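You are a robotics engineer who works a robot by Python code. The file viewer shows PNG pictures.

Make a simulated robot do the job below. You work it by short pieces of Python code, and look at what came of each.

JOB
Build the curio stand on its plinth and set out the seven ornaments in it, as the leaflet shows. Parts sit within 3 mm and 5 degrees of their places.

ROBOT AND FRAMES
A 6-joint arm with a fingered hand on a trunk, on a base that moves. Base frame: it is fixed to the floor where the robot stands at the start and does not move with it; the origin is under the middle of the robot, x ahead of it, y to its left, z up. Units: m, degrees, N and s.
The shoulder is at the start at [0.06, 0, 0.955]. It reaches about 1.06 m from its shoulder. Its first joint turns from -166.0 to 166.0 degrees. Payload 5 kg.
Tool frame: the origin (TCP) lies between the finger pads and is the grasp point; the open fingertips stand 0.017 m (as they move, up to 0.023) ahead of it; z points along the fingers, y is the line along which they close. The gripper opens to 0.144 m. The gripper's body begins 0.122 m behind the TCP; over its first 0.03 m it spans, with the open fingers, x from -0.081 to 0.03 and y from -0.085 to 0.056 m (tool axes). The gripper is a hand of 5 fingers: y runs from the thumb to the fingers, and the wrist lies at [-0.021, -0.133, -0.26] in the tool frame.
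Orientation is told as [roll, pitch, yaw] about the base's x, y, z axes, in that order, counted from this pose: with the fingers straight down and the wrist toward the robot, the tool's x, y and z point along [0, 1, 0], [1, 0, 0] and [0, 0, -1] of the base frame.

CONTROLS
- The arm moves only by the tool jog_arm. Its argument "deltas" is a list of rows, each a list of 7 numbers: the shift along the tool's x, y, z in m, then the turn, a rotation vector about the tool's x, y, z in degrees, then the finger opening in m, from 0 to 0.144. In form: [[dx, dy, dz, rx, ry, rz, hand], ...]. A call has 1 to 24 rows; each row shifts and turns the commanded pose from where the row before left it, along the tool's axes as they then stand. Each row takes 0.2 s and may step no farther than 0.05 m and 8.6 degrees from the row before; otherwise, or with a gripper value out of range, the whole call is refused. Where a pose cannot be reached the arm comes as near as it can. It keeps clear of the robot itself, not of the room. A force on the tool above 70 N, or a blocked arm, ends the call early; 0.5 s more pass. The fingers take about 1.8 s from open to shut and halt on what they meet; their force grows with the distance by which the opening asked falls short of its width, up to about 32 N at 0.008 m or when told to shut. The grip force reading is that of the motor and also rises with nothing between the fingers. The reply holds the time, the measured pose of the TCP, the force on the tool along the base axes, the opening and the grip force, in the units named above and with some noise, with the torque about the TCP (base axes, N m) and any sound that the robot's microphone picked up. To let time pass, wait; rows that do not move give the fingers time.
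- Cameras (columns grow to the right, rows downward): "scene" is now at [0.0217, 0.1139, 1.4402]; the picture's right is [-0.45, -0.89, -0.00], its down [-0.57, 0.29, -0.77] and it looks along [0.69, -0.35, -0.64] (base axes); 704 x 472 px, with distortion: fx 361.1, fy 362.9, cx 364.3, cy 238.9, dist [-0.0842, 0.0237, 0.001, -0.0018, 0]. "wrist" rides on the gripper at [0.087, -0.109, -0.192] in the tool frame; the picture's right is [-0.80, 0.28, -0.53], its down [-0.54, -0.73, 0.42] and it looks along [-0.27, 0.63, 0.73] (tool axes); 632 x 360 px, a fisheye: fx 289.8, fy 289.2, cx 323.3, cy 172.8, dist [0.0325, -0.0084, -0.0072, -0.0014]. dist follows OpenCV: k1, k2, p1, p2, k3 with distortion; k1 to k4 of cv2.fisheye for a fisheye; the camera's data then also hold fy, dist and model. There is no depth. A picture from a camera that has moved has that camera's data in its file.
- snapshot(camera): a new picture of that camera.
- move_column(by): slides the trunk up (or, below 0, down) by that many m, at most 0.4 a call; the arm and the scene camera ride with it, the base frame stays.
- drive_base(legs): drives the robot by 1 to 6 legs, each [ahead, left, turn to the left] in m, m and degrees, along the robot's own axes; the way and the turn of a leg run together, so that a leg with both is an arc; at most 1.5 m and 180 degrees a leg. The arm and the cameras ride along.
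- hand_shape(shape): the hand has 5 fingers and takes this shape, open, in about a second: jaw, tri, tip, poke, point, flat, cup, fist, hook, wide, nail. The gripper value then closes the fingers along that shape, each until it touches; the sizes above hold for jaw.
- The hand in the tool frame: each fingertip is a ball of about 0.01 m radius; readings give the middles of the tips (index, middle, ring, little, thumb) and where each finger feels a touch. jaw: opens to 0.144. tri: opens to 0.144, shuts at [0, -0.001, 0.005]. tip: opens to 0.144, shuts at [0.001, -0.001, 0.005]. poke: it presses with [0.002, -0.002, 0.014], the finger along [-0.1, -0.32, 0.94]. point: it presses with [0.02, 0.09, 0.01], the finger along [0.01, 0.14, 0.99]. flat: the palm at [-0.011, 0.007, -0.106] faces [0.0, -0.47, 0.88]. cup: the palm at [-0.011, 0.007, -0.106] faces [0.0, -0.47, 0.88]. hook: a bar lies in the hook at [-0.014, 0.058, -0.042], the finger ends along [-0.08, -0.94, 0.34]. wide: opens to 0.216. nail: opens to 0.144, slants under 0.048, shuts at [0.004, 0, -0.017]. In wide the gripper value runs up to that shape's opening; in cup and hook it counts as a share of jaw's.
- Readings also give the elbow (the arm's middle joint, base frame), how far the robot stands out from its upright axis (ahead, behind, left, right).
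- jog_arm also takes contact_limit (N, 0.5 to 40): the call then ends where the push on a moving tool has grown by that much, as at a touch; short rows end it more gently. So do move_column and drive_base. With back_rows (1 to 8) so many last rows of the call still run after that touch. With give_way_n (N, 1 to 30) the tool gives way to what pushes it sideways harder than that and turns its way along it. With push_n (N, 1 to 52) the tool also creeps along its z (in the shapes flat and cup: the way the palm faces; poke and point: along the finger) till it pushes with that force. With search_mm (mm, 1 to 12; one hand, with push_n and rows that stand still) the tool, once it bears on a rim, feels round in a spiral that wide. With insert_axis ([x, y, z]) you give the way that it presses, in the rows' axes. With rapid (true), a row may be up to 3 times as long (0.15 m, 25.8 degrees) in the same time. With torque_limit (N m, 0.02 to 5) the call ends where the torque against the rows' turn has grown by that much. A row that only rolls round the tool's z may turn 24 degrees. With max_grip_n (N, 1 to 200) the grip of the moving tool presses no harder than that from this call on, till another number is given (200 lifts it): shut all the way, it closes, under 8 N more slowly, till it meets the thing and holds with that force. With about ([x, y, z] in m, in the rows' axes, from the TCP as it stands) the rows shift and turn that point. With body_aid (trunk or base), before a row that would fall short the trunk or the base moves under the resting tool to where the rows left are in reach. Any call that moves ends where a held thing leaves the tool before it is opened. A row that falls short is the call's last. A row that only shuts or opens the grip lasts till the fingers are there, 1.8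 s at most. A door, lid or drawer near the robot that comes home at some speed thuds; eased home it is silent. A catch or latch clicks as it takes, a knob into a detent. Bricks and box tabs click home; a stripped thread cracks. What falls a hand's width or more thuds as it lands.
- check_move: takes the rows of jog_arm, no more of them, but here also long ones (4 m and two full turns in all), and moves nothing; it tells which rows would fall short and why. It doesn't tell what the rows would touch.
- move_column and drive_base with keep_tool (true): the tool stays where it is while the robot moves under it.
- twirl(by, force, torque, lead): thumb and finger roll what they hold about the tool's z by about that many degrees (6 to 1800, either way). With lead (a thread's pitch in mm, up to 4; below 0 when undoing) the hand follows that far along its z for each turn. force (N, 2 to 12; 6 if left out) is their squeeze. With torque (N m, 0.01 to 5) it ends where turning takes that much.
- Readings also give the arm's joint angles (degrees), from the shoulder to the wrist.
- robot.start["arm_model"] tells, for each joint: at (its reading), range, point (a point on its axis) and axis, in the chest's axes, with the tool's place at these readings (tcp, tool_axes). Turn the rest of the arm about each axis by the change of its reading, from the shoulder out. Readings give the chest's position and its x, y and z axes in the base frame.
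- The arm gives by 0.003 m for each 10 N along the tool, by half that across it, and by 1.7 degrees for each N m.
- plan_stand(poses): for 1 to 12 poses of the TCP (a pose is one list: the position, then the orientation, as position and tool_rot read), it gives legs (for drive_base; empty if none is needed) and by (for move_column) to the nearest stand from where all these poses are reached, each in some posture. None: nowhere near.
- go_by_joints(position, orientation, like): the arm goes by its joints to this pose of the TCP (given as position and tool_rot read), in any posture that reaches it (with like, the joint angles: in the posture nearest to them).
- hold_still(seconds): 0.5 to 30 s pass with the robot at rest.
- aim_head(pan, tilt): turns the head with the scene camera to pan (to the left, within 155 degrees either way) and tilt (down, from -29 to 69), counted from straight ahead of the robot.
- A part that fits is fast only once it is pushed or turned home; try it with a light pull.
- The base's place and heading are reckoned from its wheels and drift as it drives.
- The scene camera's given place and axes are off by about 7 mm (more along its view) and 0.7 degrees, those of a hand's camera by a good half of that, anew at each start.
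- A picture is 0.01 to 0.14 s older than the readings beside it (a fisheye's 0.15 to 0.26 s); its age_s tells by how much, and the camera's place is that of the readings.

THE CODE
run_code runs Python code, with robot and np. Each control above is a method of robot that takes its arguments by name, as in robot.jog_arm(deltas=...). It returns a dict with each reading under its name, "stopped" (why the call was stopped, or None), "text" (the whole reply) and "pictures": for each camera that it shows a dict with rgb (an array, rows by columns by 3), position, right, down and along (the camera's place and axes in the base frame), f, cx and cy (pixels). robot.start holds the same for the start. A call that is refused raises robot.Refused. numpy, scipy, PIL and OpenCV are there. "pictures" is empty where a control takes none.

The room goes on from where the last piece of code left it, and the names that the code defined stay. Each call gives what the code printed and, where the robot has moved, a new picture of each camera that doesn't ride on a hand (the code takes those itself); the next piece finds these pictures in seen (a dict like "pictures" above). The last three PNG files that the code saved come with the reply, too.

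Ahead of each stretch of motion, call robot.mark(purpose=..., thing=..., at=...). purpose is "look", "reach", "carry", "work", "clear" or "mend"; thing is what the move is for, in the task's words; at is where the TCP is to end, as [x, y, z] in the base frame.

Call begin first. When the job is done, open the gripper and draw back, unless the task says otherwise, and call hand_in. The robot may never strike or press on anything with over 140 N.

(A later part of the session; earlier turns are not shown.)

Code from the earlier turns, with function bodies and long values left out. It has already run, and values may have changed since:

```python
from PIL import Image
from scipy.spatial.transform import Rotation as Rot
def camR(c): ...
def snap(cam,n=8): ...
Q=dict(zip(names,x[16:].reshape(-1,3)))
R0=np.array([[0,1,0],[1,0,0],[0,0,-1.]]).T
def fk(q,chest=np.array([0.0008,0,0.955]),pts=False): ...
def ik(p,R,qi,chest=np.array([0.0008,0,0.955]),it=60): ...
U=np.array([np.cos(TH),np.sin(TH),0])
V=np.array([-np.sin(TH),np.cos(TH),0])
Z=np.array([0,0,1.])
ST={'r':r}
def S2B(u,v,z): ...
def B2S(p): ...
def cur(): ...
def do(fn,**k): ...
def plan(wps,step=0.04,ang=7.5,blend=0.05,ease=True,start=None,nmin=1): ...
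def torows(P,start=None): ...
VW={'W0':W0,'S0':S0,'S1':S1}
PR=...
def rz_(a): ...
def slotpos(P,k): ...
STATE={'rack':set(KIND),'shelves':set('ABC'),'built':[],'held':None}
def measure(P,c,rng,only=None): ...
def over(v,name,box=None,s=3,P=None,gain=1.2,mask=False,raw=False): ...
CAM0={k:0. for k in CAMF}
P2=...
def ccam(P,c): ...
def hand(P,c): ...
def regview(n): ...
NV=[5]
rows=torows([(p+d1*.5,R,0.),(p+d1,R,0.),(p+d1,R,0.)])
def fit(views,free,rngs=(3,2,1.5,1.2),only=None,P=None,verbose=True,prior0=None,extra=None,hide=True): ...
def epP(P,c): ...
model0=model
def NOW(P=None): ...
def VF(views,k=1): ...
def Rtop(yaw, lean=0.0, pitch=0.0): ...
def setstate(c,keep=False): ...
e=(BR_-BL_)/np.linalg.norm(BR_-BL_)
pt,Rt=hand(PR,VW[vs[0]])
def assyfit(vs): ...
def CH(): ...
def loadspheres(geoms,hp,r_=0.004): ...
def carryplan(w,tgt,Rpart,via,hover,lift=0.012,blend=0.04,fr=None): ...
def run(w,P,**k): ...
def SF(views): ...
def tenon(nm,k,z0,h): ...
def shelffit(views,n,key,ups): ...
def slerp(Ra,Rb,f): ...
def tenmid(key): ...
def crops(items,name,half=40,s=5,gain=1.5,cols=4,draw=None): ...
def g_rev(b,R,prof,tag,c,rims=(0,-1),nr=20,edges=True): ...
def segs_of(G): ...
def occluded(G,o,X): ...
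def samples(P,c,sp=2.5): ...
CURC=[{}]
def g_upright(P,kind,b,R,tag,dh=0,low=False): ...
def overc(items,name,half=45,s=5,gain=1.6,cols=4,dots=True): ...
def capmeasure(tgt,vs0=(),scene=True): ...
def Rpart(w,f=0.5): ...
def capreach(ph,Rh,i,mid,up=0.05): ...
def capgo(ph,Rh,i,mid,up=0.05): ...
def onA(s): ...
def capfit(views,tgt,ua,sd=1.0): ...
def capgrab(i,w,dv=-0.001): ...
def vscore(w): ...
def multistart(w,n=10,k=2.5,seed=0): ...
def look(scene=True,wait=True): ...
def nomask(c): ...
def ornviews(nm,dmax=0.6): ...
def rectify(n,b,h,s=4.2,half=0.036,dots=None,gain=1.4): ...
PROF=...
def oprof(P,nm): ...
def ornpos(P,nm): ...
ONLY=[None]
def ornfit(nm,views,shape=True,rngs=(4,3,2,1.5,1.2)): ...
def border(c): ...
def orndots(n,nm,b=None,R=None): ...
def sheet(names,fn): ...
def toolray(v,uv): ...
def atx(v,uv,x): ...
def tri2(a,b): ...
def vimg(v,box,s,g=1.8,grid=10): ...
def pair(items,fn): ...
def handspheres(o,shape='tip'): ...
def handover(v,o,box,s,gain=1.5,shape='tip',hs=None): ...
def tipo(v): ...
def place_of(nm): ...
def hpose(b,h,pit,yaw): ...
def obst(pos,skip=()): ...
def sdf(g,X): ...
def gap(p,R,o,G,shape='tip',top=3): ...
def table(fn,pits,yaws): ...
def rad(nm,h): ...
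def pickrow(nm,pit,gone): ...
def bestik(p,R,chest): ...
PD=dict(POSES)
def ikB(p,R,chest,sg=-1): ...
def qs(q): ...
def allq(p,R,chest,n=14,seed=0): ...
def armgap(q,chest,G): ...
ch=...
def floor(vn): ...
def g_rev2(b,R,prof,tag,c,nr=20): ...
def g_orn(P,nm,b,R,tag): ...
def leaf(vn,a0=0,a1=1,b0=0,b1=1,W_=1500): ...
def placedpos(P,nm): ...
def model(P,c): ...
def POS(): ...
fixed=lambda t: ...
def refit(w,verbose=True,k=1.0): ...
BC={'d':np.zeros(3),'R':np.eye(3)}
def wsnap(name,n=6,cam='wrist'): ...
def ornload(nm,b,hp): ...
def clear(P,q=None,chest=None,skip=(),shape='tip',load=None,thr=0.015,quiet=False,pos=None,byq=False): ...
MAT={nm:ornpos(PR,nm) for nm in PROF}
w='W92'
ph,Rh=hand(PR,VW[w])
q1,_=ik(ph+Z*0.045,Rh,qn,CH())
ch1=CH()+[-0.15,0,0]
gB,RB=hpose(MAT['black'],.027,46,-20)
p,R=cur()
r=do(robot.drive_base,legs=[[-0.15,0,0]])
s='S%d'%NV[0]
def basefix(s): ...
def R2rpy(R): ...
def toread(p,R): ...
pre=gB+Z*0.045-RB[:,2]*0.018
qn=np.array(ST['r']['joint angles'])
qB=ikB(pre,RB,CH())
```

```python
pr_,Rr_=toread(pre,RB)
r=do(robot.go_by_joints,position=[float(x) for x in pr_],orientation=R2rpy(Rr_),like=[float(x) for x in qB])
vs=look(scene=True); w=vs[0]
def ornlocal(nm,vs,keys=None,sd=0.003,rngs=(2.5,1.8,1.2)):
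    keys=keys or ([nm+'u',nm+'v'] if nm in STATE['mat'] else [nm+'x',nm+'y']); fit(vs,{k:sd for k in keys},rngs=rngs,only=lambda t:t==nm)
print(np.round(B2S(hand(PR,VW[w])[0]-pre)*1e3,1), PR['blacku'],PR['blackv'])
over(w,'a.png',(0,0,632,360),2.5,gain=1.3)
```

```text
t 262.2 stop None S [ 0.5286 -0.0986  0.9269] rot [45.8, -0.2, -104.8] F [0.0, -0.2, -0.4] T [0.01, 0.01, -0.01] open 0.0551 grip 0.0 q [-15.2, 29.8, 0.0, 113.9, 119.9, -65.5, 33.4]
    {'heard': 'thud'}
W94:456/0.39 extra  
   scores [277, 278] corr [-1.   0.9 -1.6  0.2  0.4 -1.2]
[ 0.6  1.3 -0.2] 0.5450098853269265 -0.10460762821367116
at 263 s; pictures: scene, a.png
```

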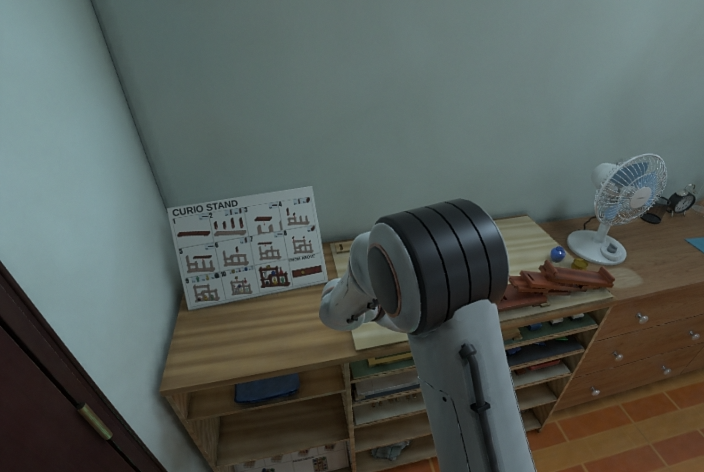

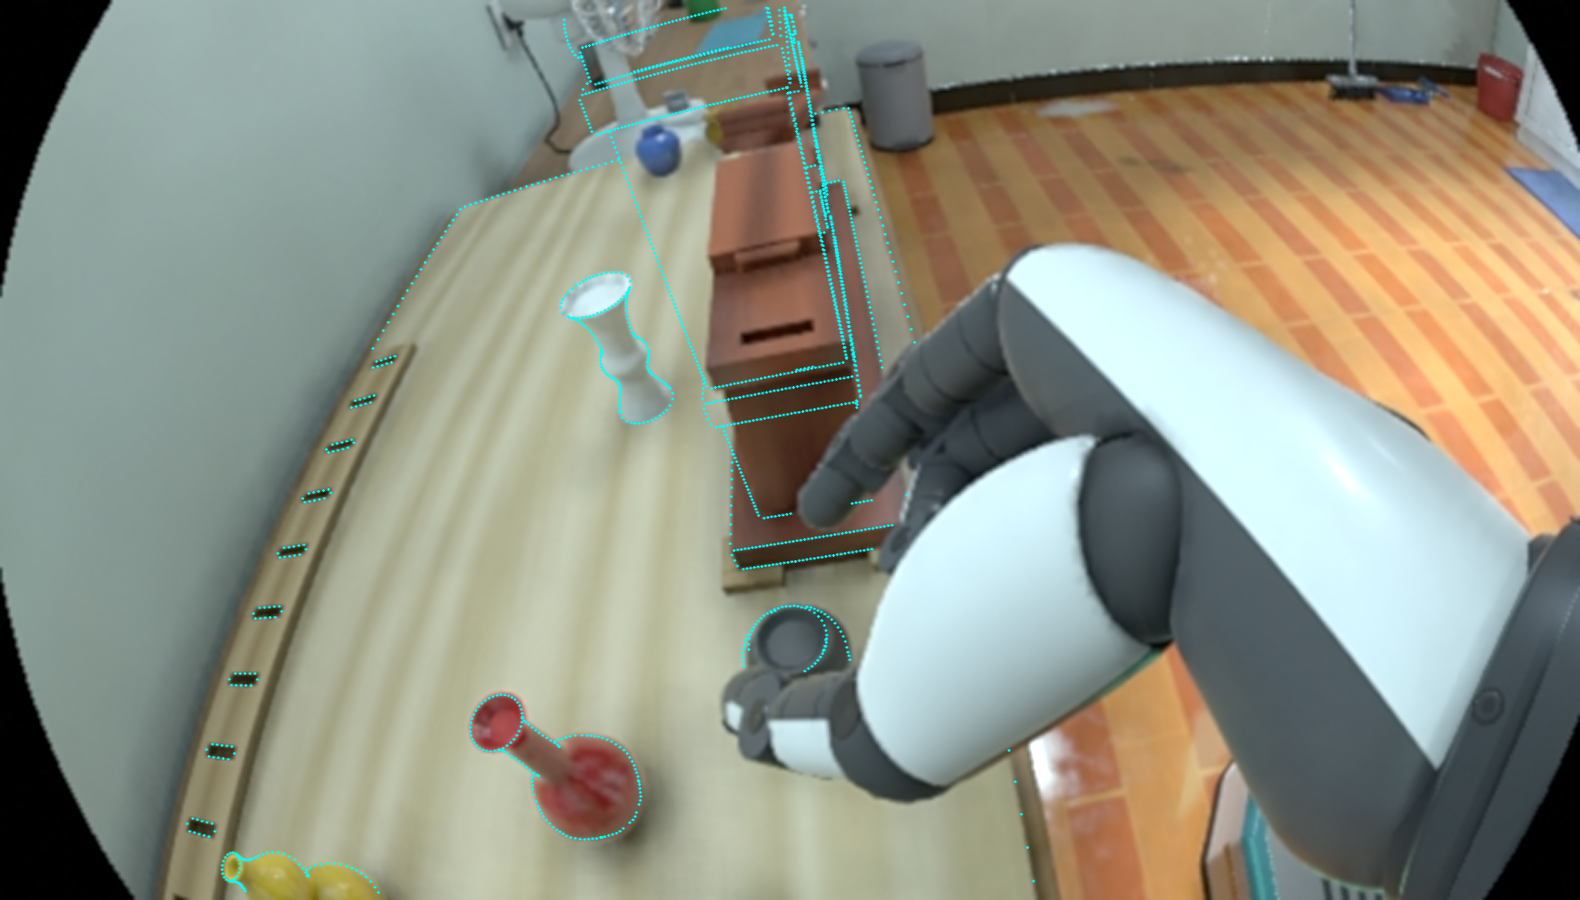

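```python
print(r['text'])
Image.fromarray(vimg(vs[1],(480,230,640,330),10,1.5)).save('a.png')
Image.fromarray(vimg(w,(230,0,370,240),5,1.2)).save('b.png')
Image.fromarray(vimg(vs[1],(352,236,704,472),4,1.7)).save('c.png')
```

```text
clock: 262.2
position: [0.5352, -0.0522, 0.9269]
tool_rot: [45.8, -0.2, -104.8]
contact_force: [0.0, -0.2, -0.4]
torque: [0.01, 0.01, -0.01]
opening: 0.0551
gripper_force: 0.0
shape: tip
fingertips: [[-0.0003, 0.038, 0.0057], [-0.0124, -0.0047, -0.0675], [-0.0351, -0.0096, -0.0784], [-0.0522, -0.0121, -0.0882], [0.0001, -0.0398, 0.0038]]
joint angles: [-15.2, 29.8, 0.0, 113.9, 119.9, -65.5, 33.4]
elbow: [0.1088, 0.0556, 1.4036]
trunk travel left (down, up): [-0.523, 0.067]
robot x, y, heading: [-0.1548, -0.0028, 0.2]
stands out: [0.721, 0.319, 0.319, 0.319]
chest position: [-0.1525, 0.0011, 1.1134]
chest axes: [[1.0, 0.0023, -0.0011], [-0.0023, 1.0, -0.0006], [0.0011, 0.0006, 1.0]]
head pan, tilt: [-7.9, 36.0]
heard: thud
at 263 s; pictures: a.png, b.png, c.png
```

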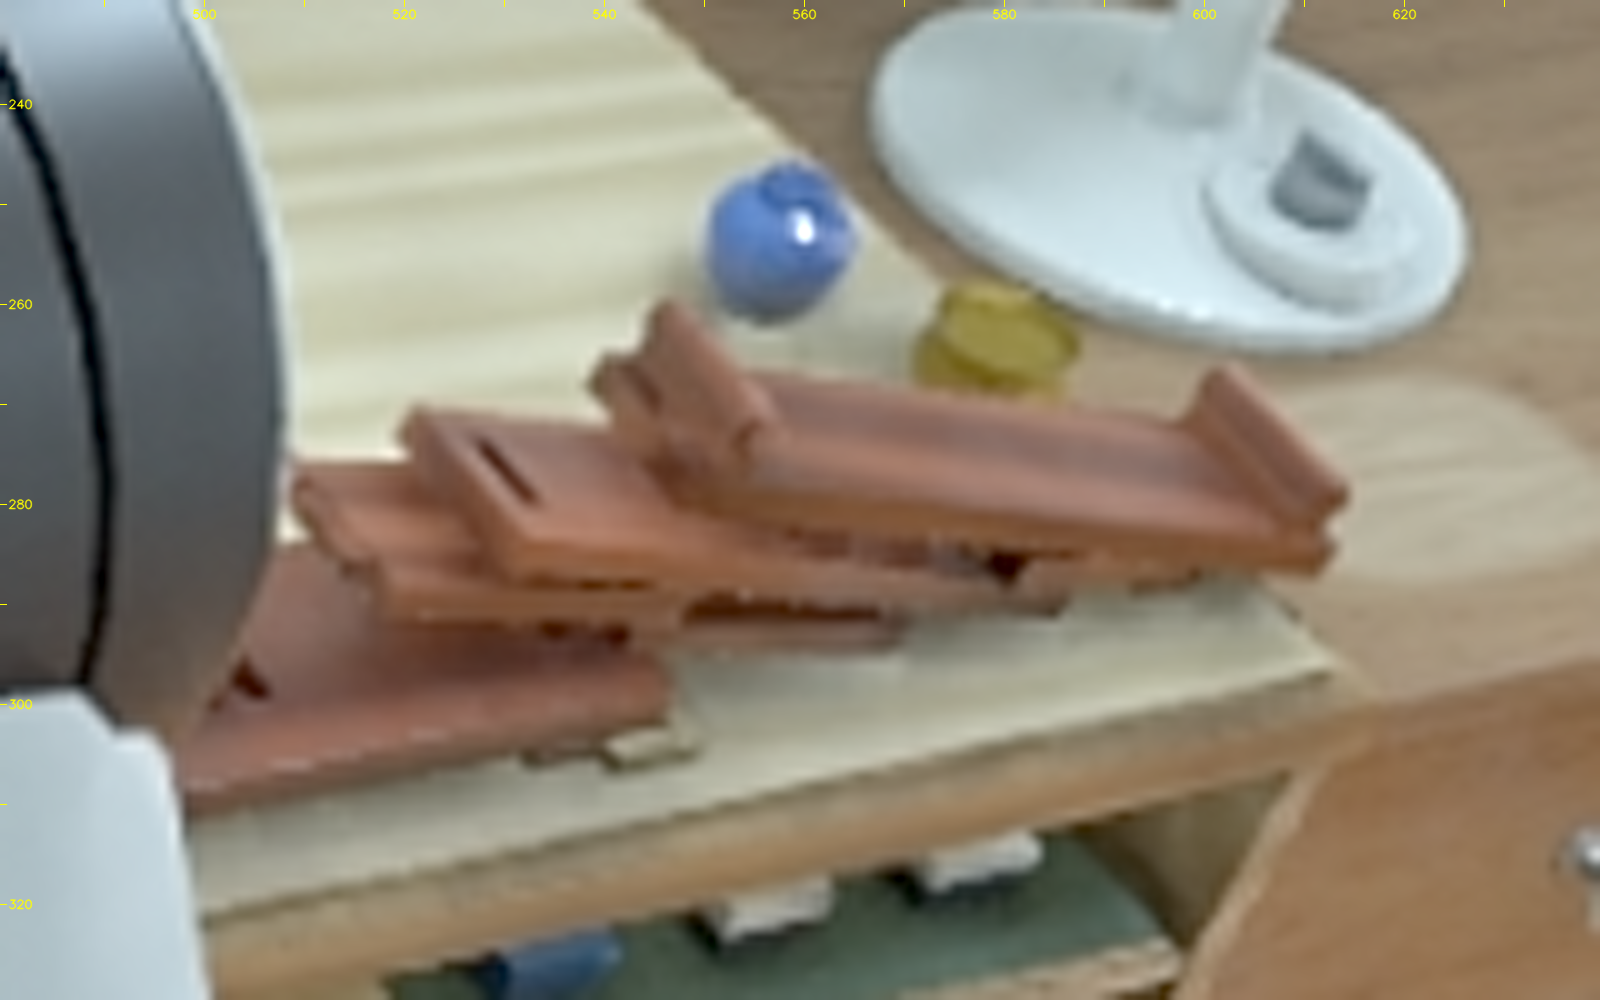

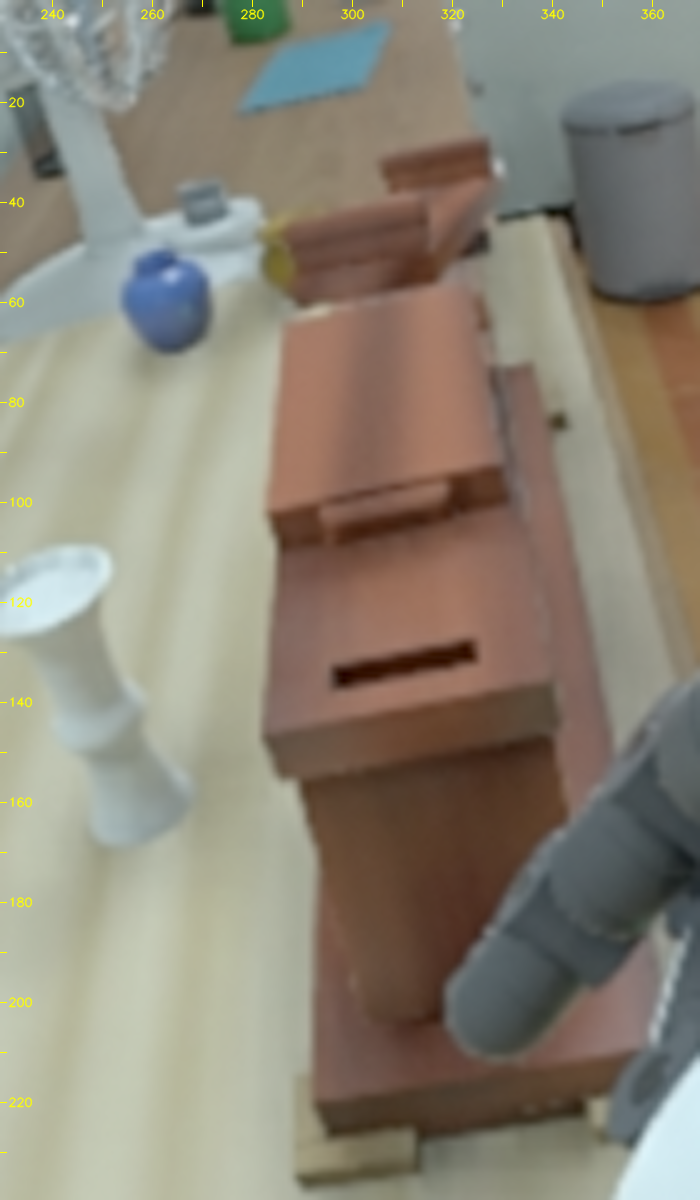

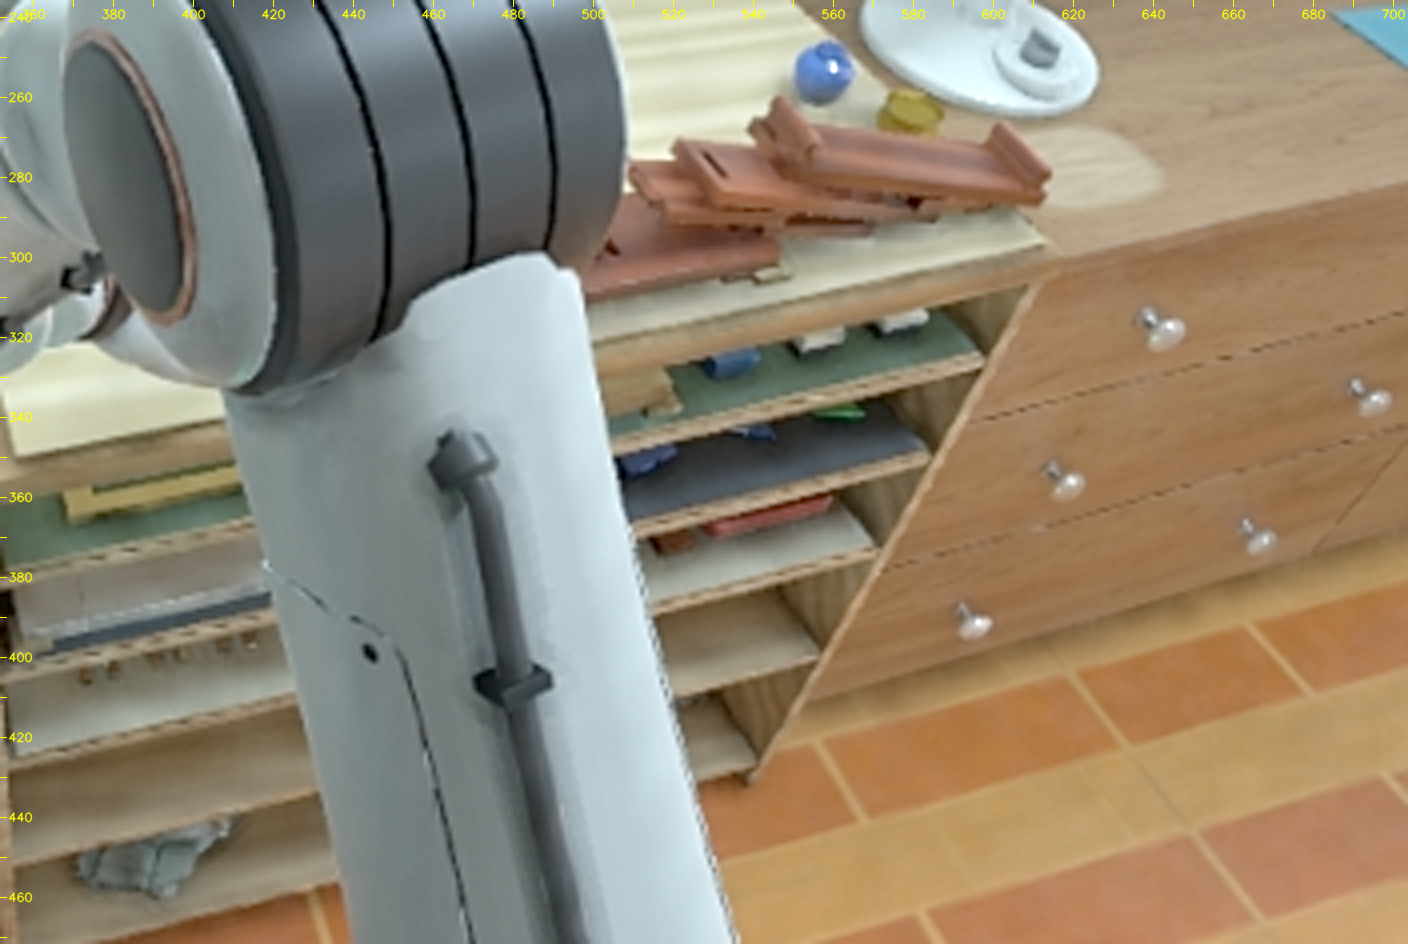

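```python
BUILT_OK=list(STATE['built']); print([f(PR,{})[0][4] for f in STATE['built']])
STATE['built']=[f for f in BUILT_OK if f(PR,{})[0][4] in ('U1','U2','SC')]
EXTRA=[('box',S2B(0.535,-0.30,0.97),rz_(PR['th']),np.array([.04,.12,.05]),'wreckL',0),('box',S2B(0.53,-0.58,0.89),rz_(PR['th']),np.array([.06,.20,.06]),'wreckR',0)]
obst0=obst
def obst(pos,skip=()): return obst0(pos,skip)+[g for g in EXTRA if g[4] not in skip]
ph,Rh=hand(PR,VW[w]); qn=np.array(ST['r']['joint angles']); ch=CH()
P1=plan([(ph+Z*0.06-U*0.04+V*0.015,Rh,0.056),(ph+Z*0.17-U*0.09,Rh,0.056)],start=(ph,Rh)); qa,_,_=clear(P1,thr=0.03)
Rt=Rtop(5,-0.5); pe=S2B(0.39,-0.38,1.09); qe,e=ik(pe,Rt,[45,5,0,105,20,55,-75],ch); print(np.round(qa),np.round(qe),e)
Q=[qa+(qe-qa)*t for t in np.linspace(0,1,21)[1:]]; P2=[fk(q,ch)+(0.056,) for q in Q]
clear([(q,0.056) for q in Q],byq=True,thr=0.08); print(np.round([B2S(p[0]) for p in P2[1::3]],3))
rows=torows(P1+P2,start=(ph,Rh)); print(len(P1),len(rows),np.round(np.max([np.linalg.norm(r_[:3]) for r_ in rows]),3),np.round(np.max([np.linalg.norm(r_[3:6]) for r_ in rows]),1))
```

```text
Traceback (most recent call last):
  File "code162", line 1, in <module>
    BUILT_OK=list(STATE['built']); print([f(PR,{})[0][4] for f in STATE['built']])
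                                          ~^^^^^^^
  File "code38", line 4, in g_rack2
    return [('rect',rackpos(P,i),Rr,np.array([P['SL'],P['SW'],0])/2,'rs%d'%i,True) for i in KIND if i not in c['state']['rack'] and i!=c['state'].get('justtaken')]
                                                                                                             ~^^^^^^^^^
KeyError: 'state'
at 263 s; pictures: none, as the robot has not moved
```

```python
tagof=lambda f:f(PR,{'state':STATE})[0][4]
print([tagof(f) for f in BUILT_OK])
STATE['built']=[f for f in BUILT_OK if tagof(f) in ('U1','U2','SC') or tagof(f).startswith('r')]
EXTRA=[('box',S2B(0.535,-0.30,0.97),rz_(PR['th']),np.array([.04,.12,.05]),'wreckL',0),('box',S2B(0.53,-0.58,0.89),rz_(PR['th']),np.array([.06,.20,.06]),'wreckR',0)]
obst0=obst
def obst(pos,skip=()): return obst0(pos,skip)+[g for g in EXTRA if g[4] not in skip]
ph,Rh=hand(PR,VW[w]); qn=np.array(ST['r']['joint angles']); ch=CH()
P1=plan([(ph+Z*0.06-U*0.04+V*0.015,Rh,0.056),(ph+Z*0.17-U*0.09,Rh,0.056)],start=(ph,Rh)); qa,_,_=clear(P1,thr=0.03)
Rt=Rtop(5,-0.5); pe=S2B(0.39,-0.38,1.09); qe,e=ik(pe,Rt,[45,5,0,105,20,55,-75],ch); print(np.round(qa),np.round(qe),e)
Q=[qa+(qe-qa)*t for t in np.linspace(0,1,21)[1:]]; P2=[fk(q,ch)+(0.056,) for q in Q]
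clear([(q,0.056) for q in Q],byq=True,thr=0.08); print(np.round([B2S(p[0]) for p in P2[1::3]],3))
rows=torows(P1+P2,start=(ph,Rh)); print(len(P1),len(rows),np.round(np.max([np.linalg.norm(r_[:3]) for r_ in rows]),3),np.round(np.max([np.linalg.norm(r_[3:6]) for r_ in rows]),1))
```

```text
['rack', 'U4', 'U3', 'rs1', 'U2', 'U1', 'SC', 'US', 'UT', 'SB', 'UM', 'SA', 'K4', 'K3', 'K1']
n 6 ik err 0.0000 q end [-17   0   0 125 135 -74  16] q4 115..125 q5 121..134 q6 -74..-66 q7 16..32 max step 6 | index/SC 25@0
[-17.  -0.   0. 125. 135. -74.  16.] [ 45.  17.   0.  92.  19.  61. -83.] 5.187676730963609e-07
n 20 ik err 0.0000 q end [ 45  17   0  92  19  61 -83] q4 91..123 q5 18..128 q6 -67..60 q7 -83..11 max step 6 | index/wreckL 69@18, thumb/wreckL 77@15
[[ 0.497 -0.116  1.115]
 [ 0.563 -0.145  1.143]
 [ 0.599 -0.178  1.161]
 [ 0.6   -0.217  1.161]
 [ 0.566 -0.265  1.142]
 [ 0.494 -0.322  1.114]
 [ 0.39  -0.38   1.09 ]]
6 26 0.043 6.7
at 263 s; pictures: none, as the robot has not moved
```

```python
robot.mark(purpose='mend',thing='fallen stand',at=[float(x) for x in S2B(0.54,-0.46,1.09)])
rows=torows(P1+P2,start=(ph,Rh))
print(robot.check_move(deltas=rows[:24])['text'])
```

```text
every row is in reach
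fingertips at the last pose, as now bent (base frame): [[0.526, -0.302, 1.105], [0.473, -0.315, 1.17], [0.465, -0.338, 1.18], [0.461, -0.355, 1.188], [0.449, -0.298, 1.095]]
at 263 s; pictures: scene
```

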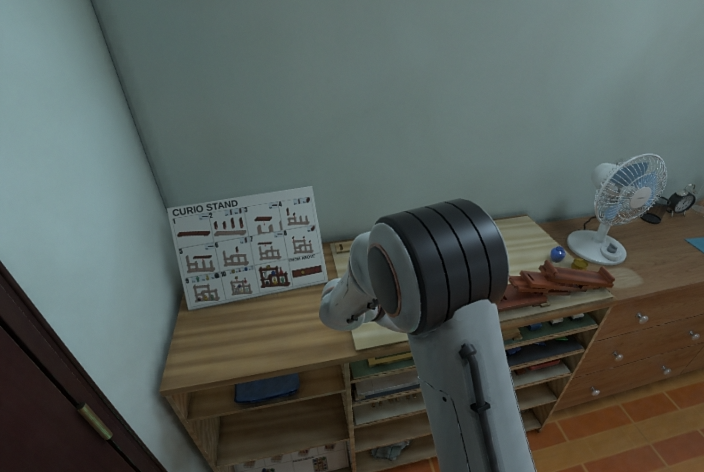

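```python
Q=[qa+(qe-qa)*t for t in np.linspace(0,1,19)[1:]]; P2=[fk(q,ch)+(0.056,) for q in Q]
rows=torows(P1+P2,start=(ph,Rh)); print(len(rows),np.round(np.max([np.linalg.norm(r_[:3]) for r_ in rows]),3),np.round(np.max([np.linalg.norm(r_[3:6]) for r_ in rows]),1))
ck=robot.check_move(deltas=rows)['text']; print(ck)
if ck.startswith('every row'):
    r=do(robot.jog_arm,deltas=rows)
    vs=look(scene=True); w=vs[0]
    Image.fromarray(vimg(vs[1],(410,225,630,345),8,1.5)).save('a.png'); over(w,'b.png',(0,0,632,360),2.5,gain=1.3)
```

```text
24 0.047 7.5
every row is in reach
fingertips at the last pose, as now bent (base frame): [[0.456, -0.341, 1.083], [0.415, -0.357, 1.157], [0.412, -0.38, 1.169], [0.411, -0.397, 1.178], [0.379, -0.348, 1.086]]
t 268.7 stop None S [ 0.3873 -0.3784  1.0896] rot [0.1, 0.5, 5.0] F [0.3, 0.1, -0.4] T [-0.05, -0.01, -0.03] open 0.0552 grip 0.0 q [44.7, 15.7, 0.0, 92.7, 19.2, 60.4, -83.3]
    {"joints allow a turn about the tool's z of": [170.0, -70.0]}
W95:345/0.26 extra  
   scores [225, 225] corr [ 0.5  1.9  0.6  0.3 -1.5  0.2]
at 269 s; pictures: scene, a.png, b.png
```

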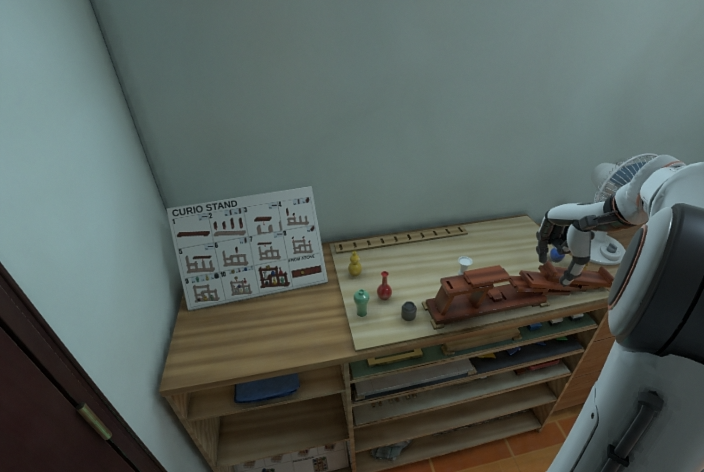

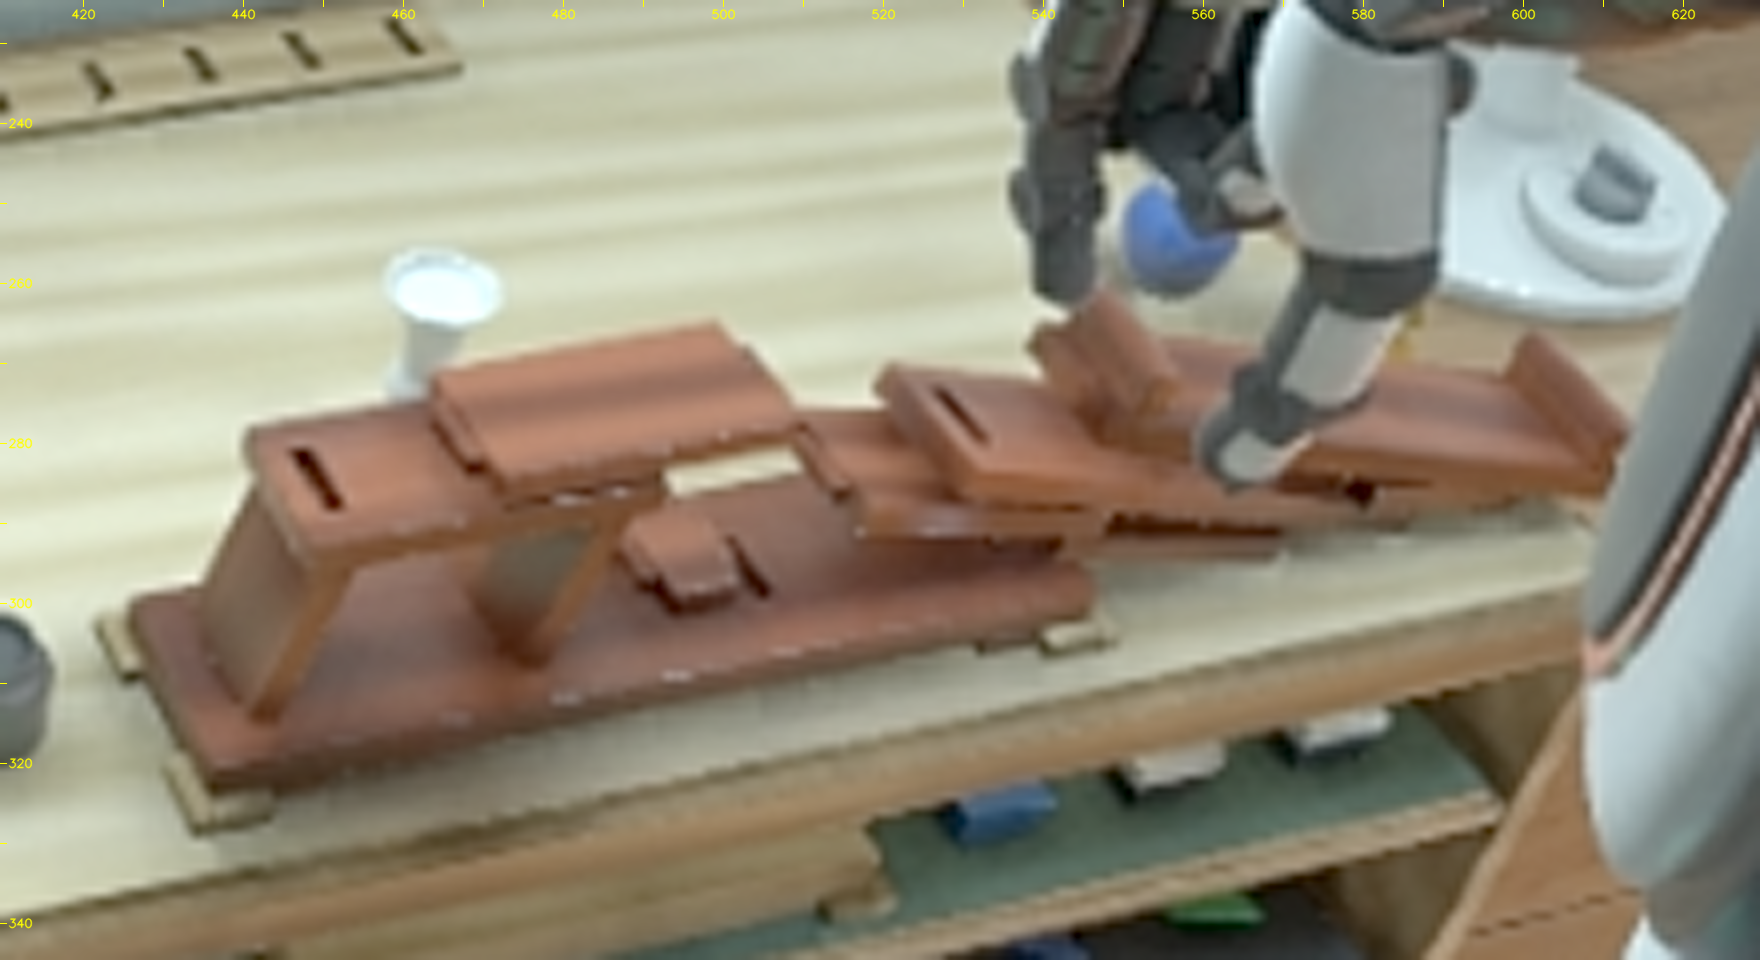

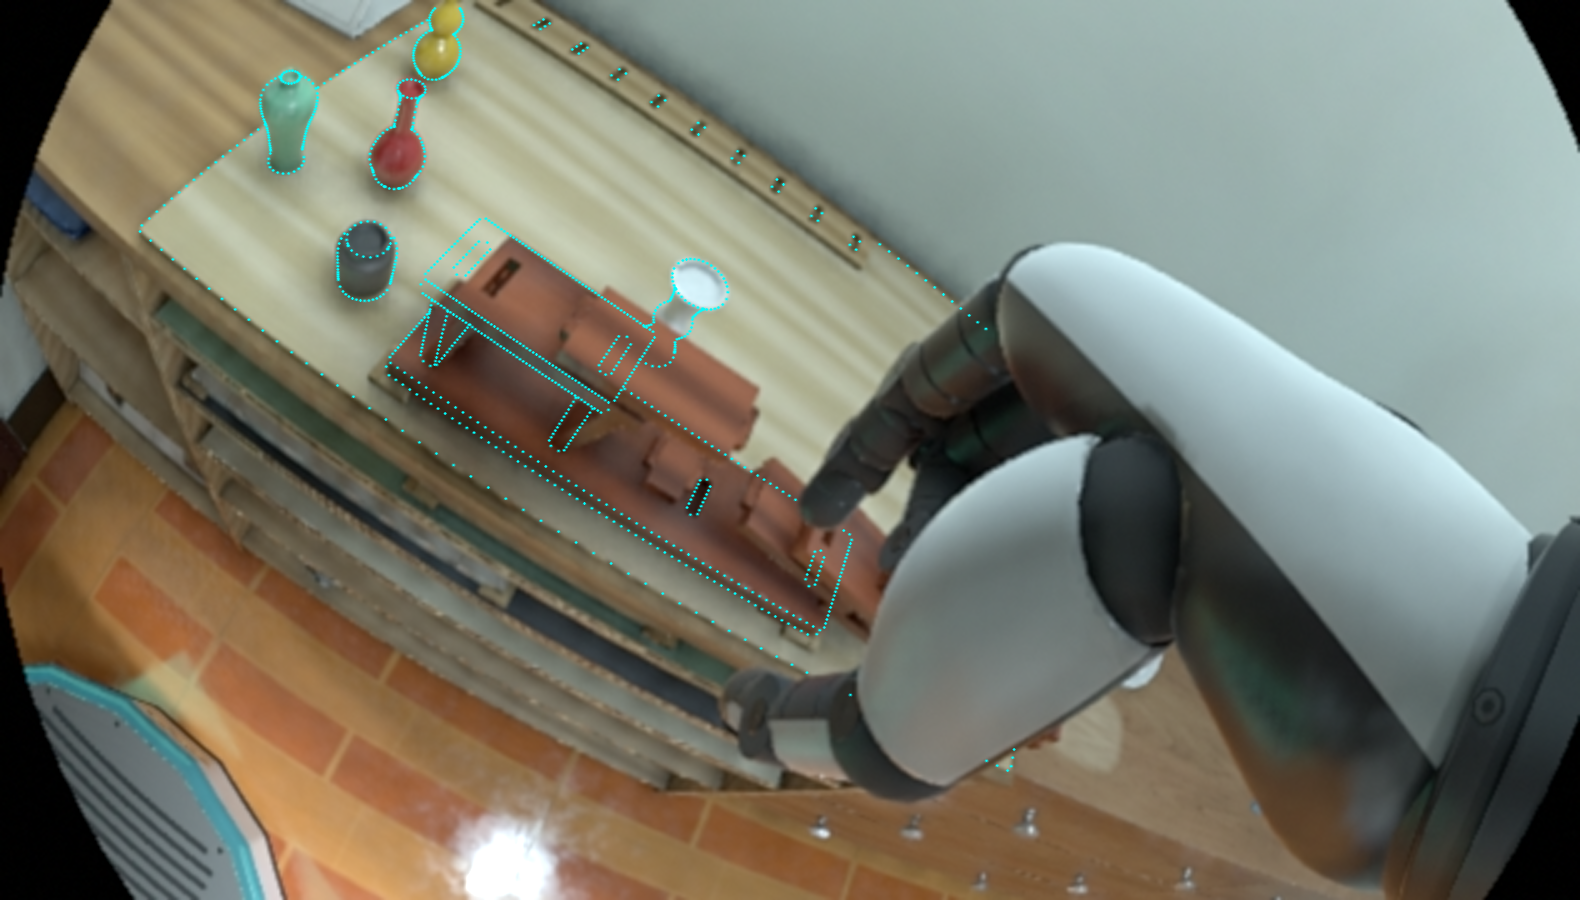

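```python
r=do(robot.drive_base,legs=[[0.135,-0.10,0]]); print(r['robot x, y, heading'])
ST['r']=robot.hold_still(seconds=0.5)
STATE['built']=[f for f in STATE['built'] if tagof(f).startswith('r')]
NV[0]+=1; s='S%d'%NV[0]; c=wsnap(s,cam='scene'); basefix(s)
vs=look(scene=True,wait=False); w=vs[0]
Image.fromarray(vimg(vs[1],(390,250,630,390),7,1.5)).save('a.png'); Image.fromarray(vimg(w,(60,60,380,330),5,1.3)).save('b.png')
```

```text
t 271.0 stop None S [ 0.5145 -0.4897  1.0896] rot [0.2, 0.5, 5.0] F [-0.1, 0.5, 0.6] T [0.02, -0.02, 0.03] open 0.0552 grip 0.0 q [44.8, 15.7, 0.0, 92.7, 19.2, 60.4, -83.3]
[-0.0144, -0.0996, 0.1]
S96:327/0.21 extra  
rot deg [-0.05  0.1  -0.08] shift at stand mm [-1.2 -1.   0.2]
W97:264/0.22 extra  
   scores [186, 186] corr [-1.2  3.1  1.   0.  -1.3  0.8]
at 271 s; pictures: scene, a.png, b.png
```

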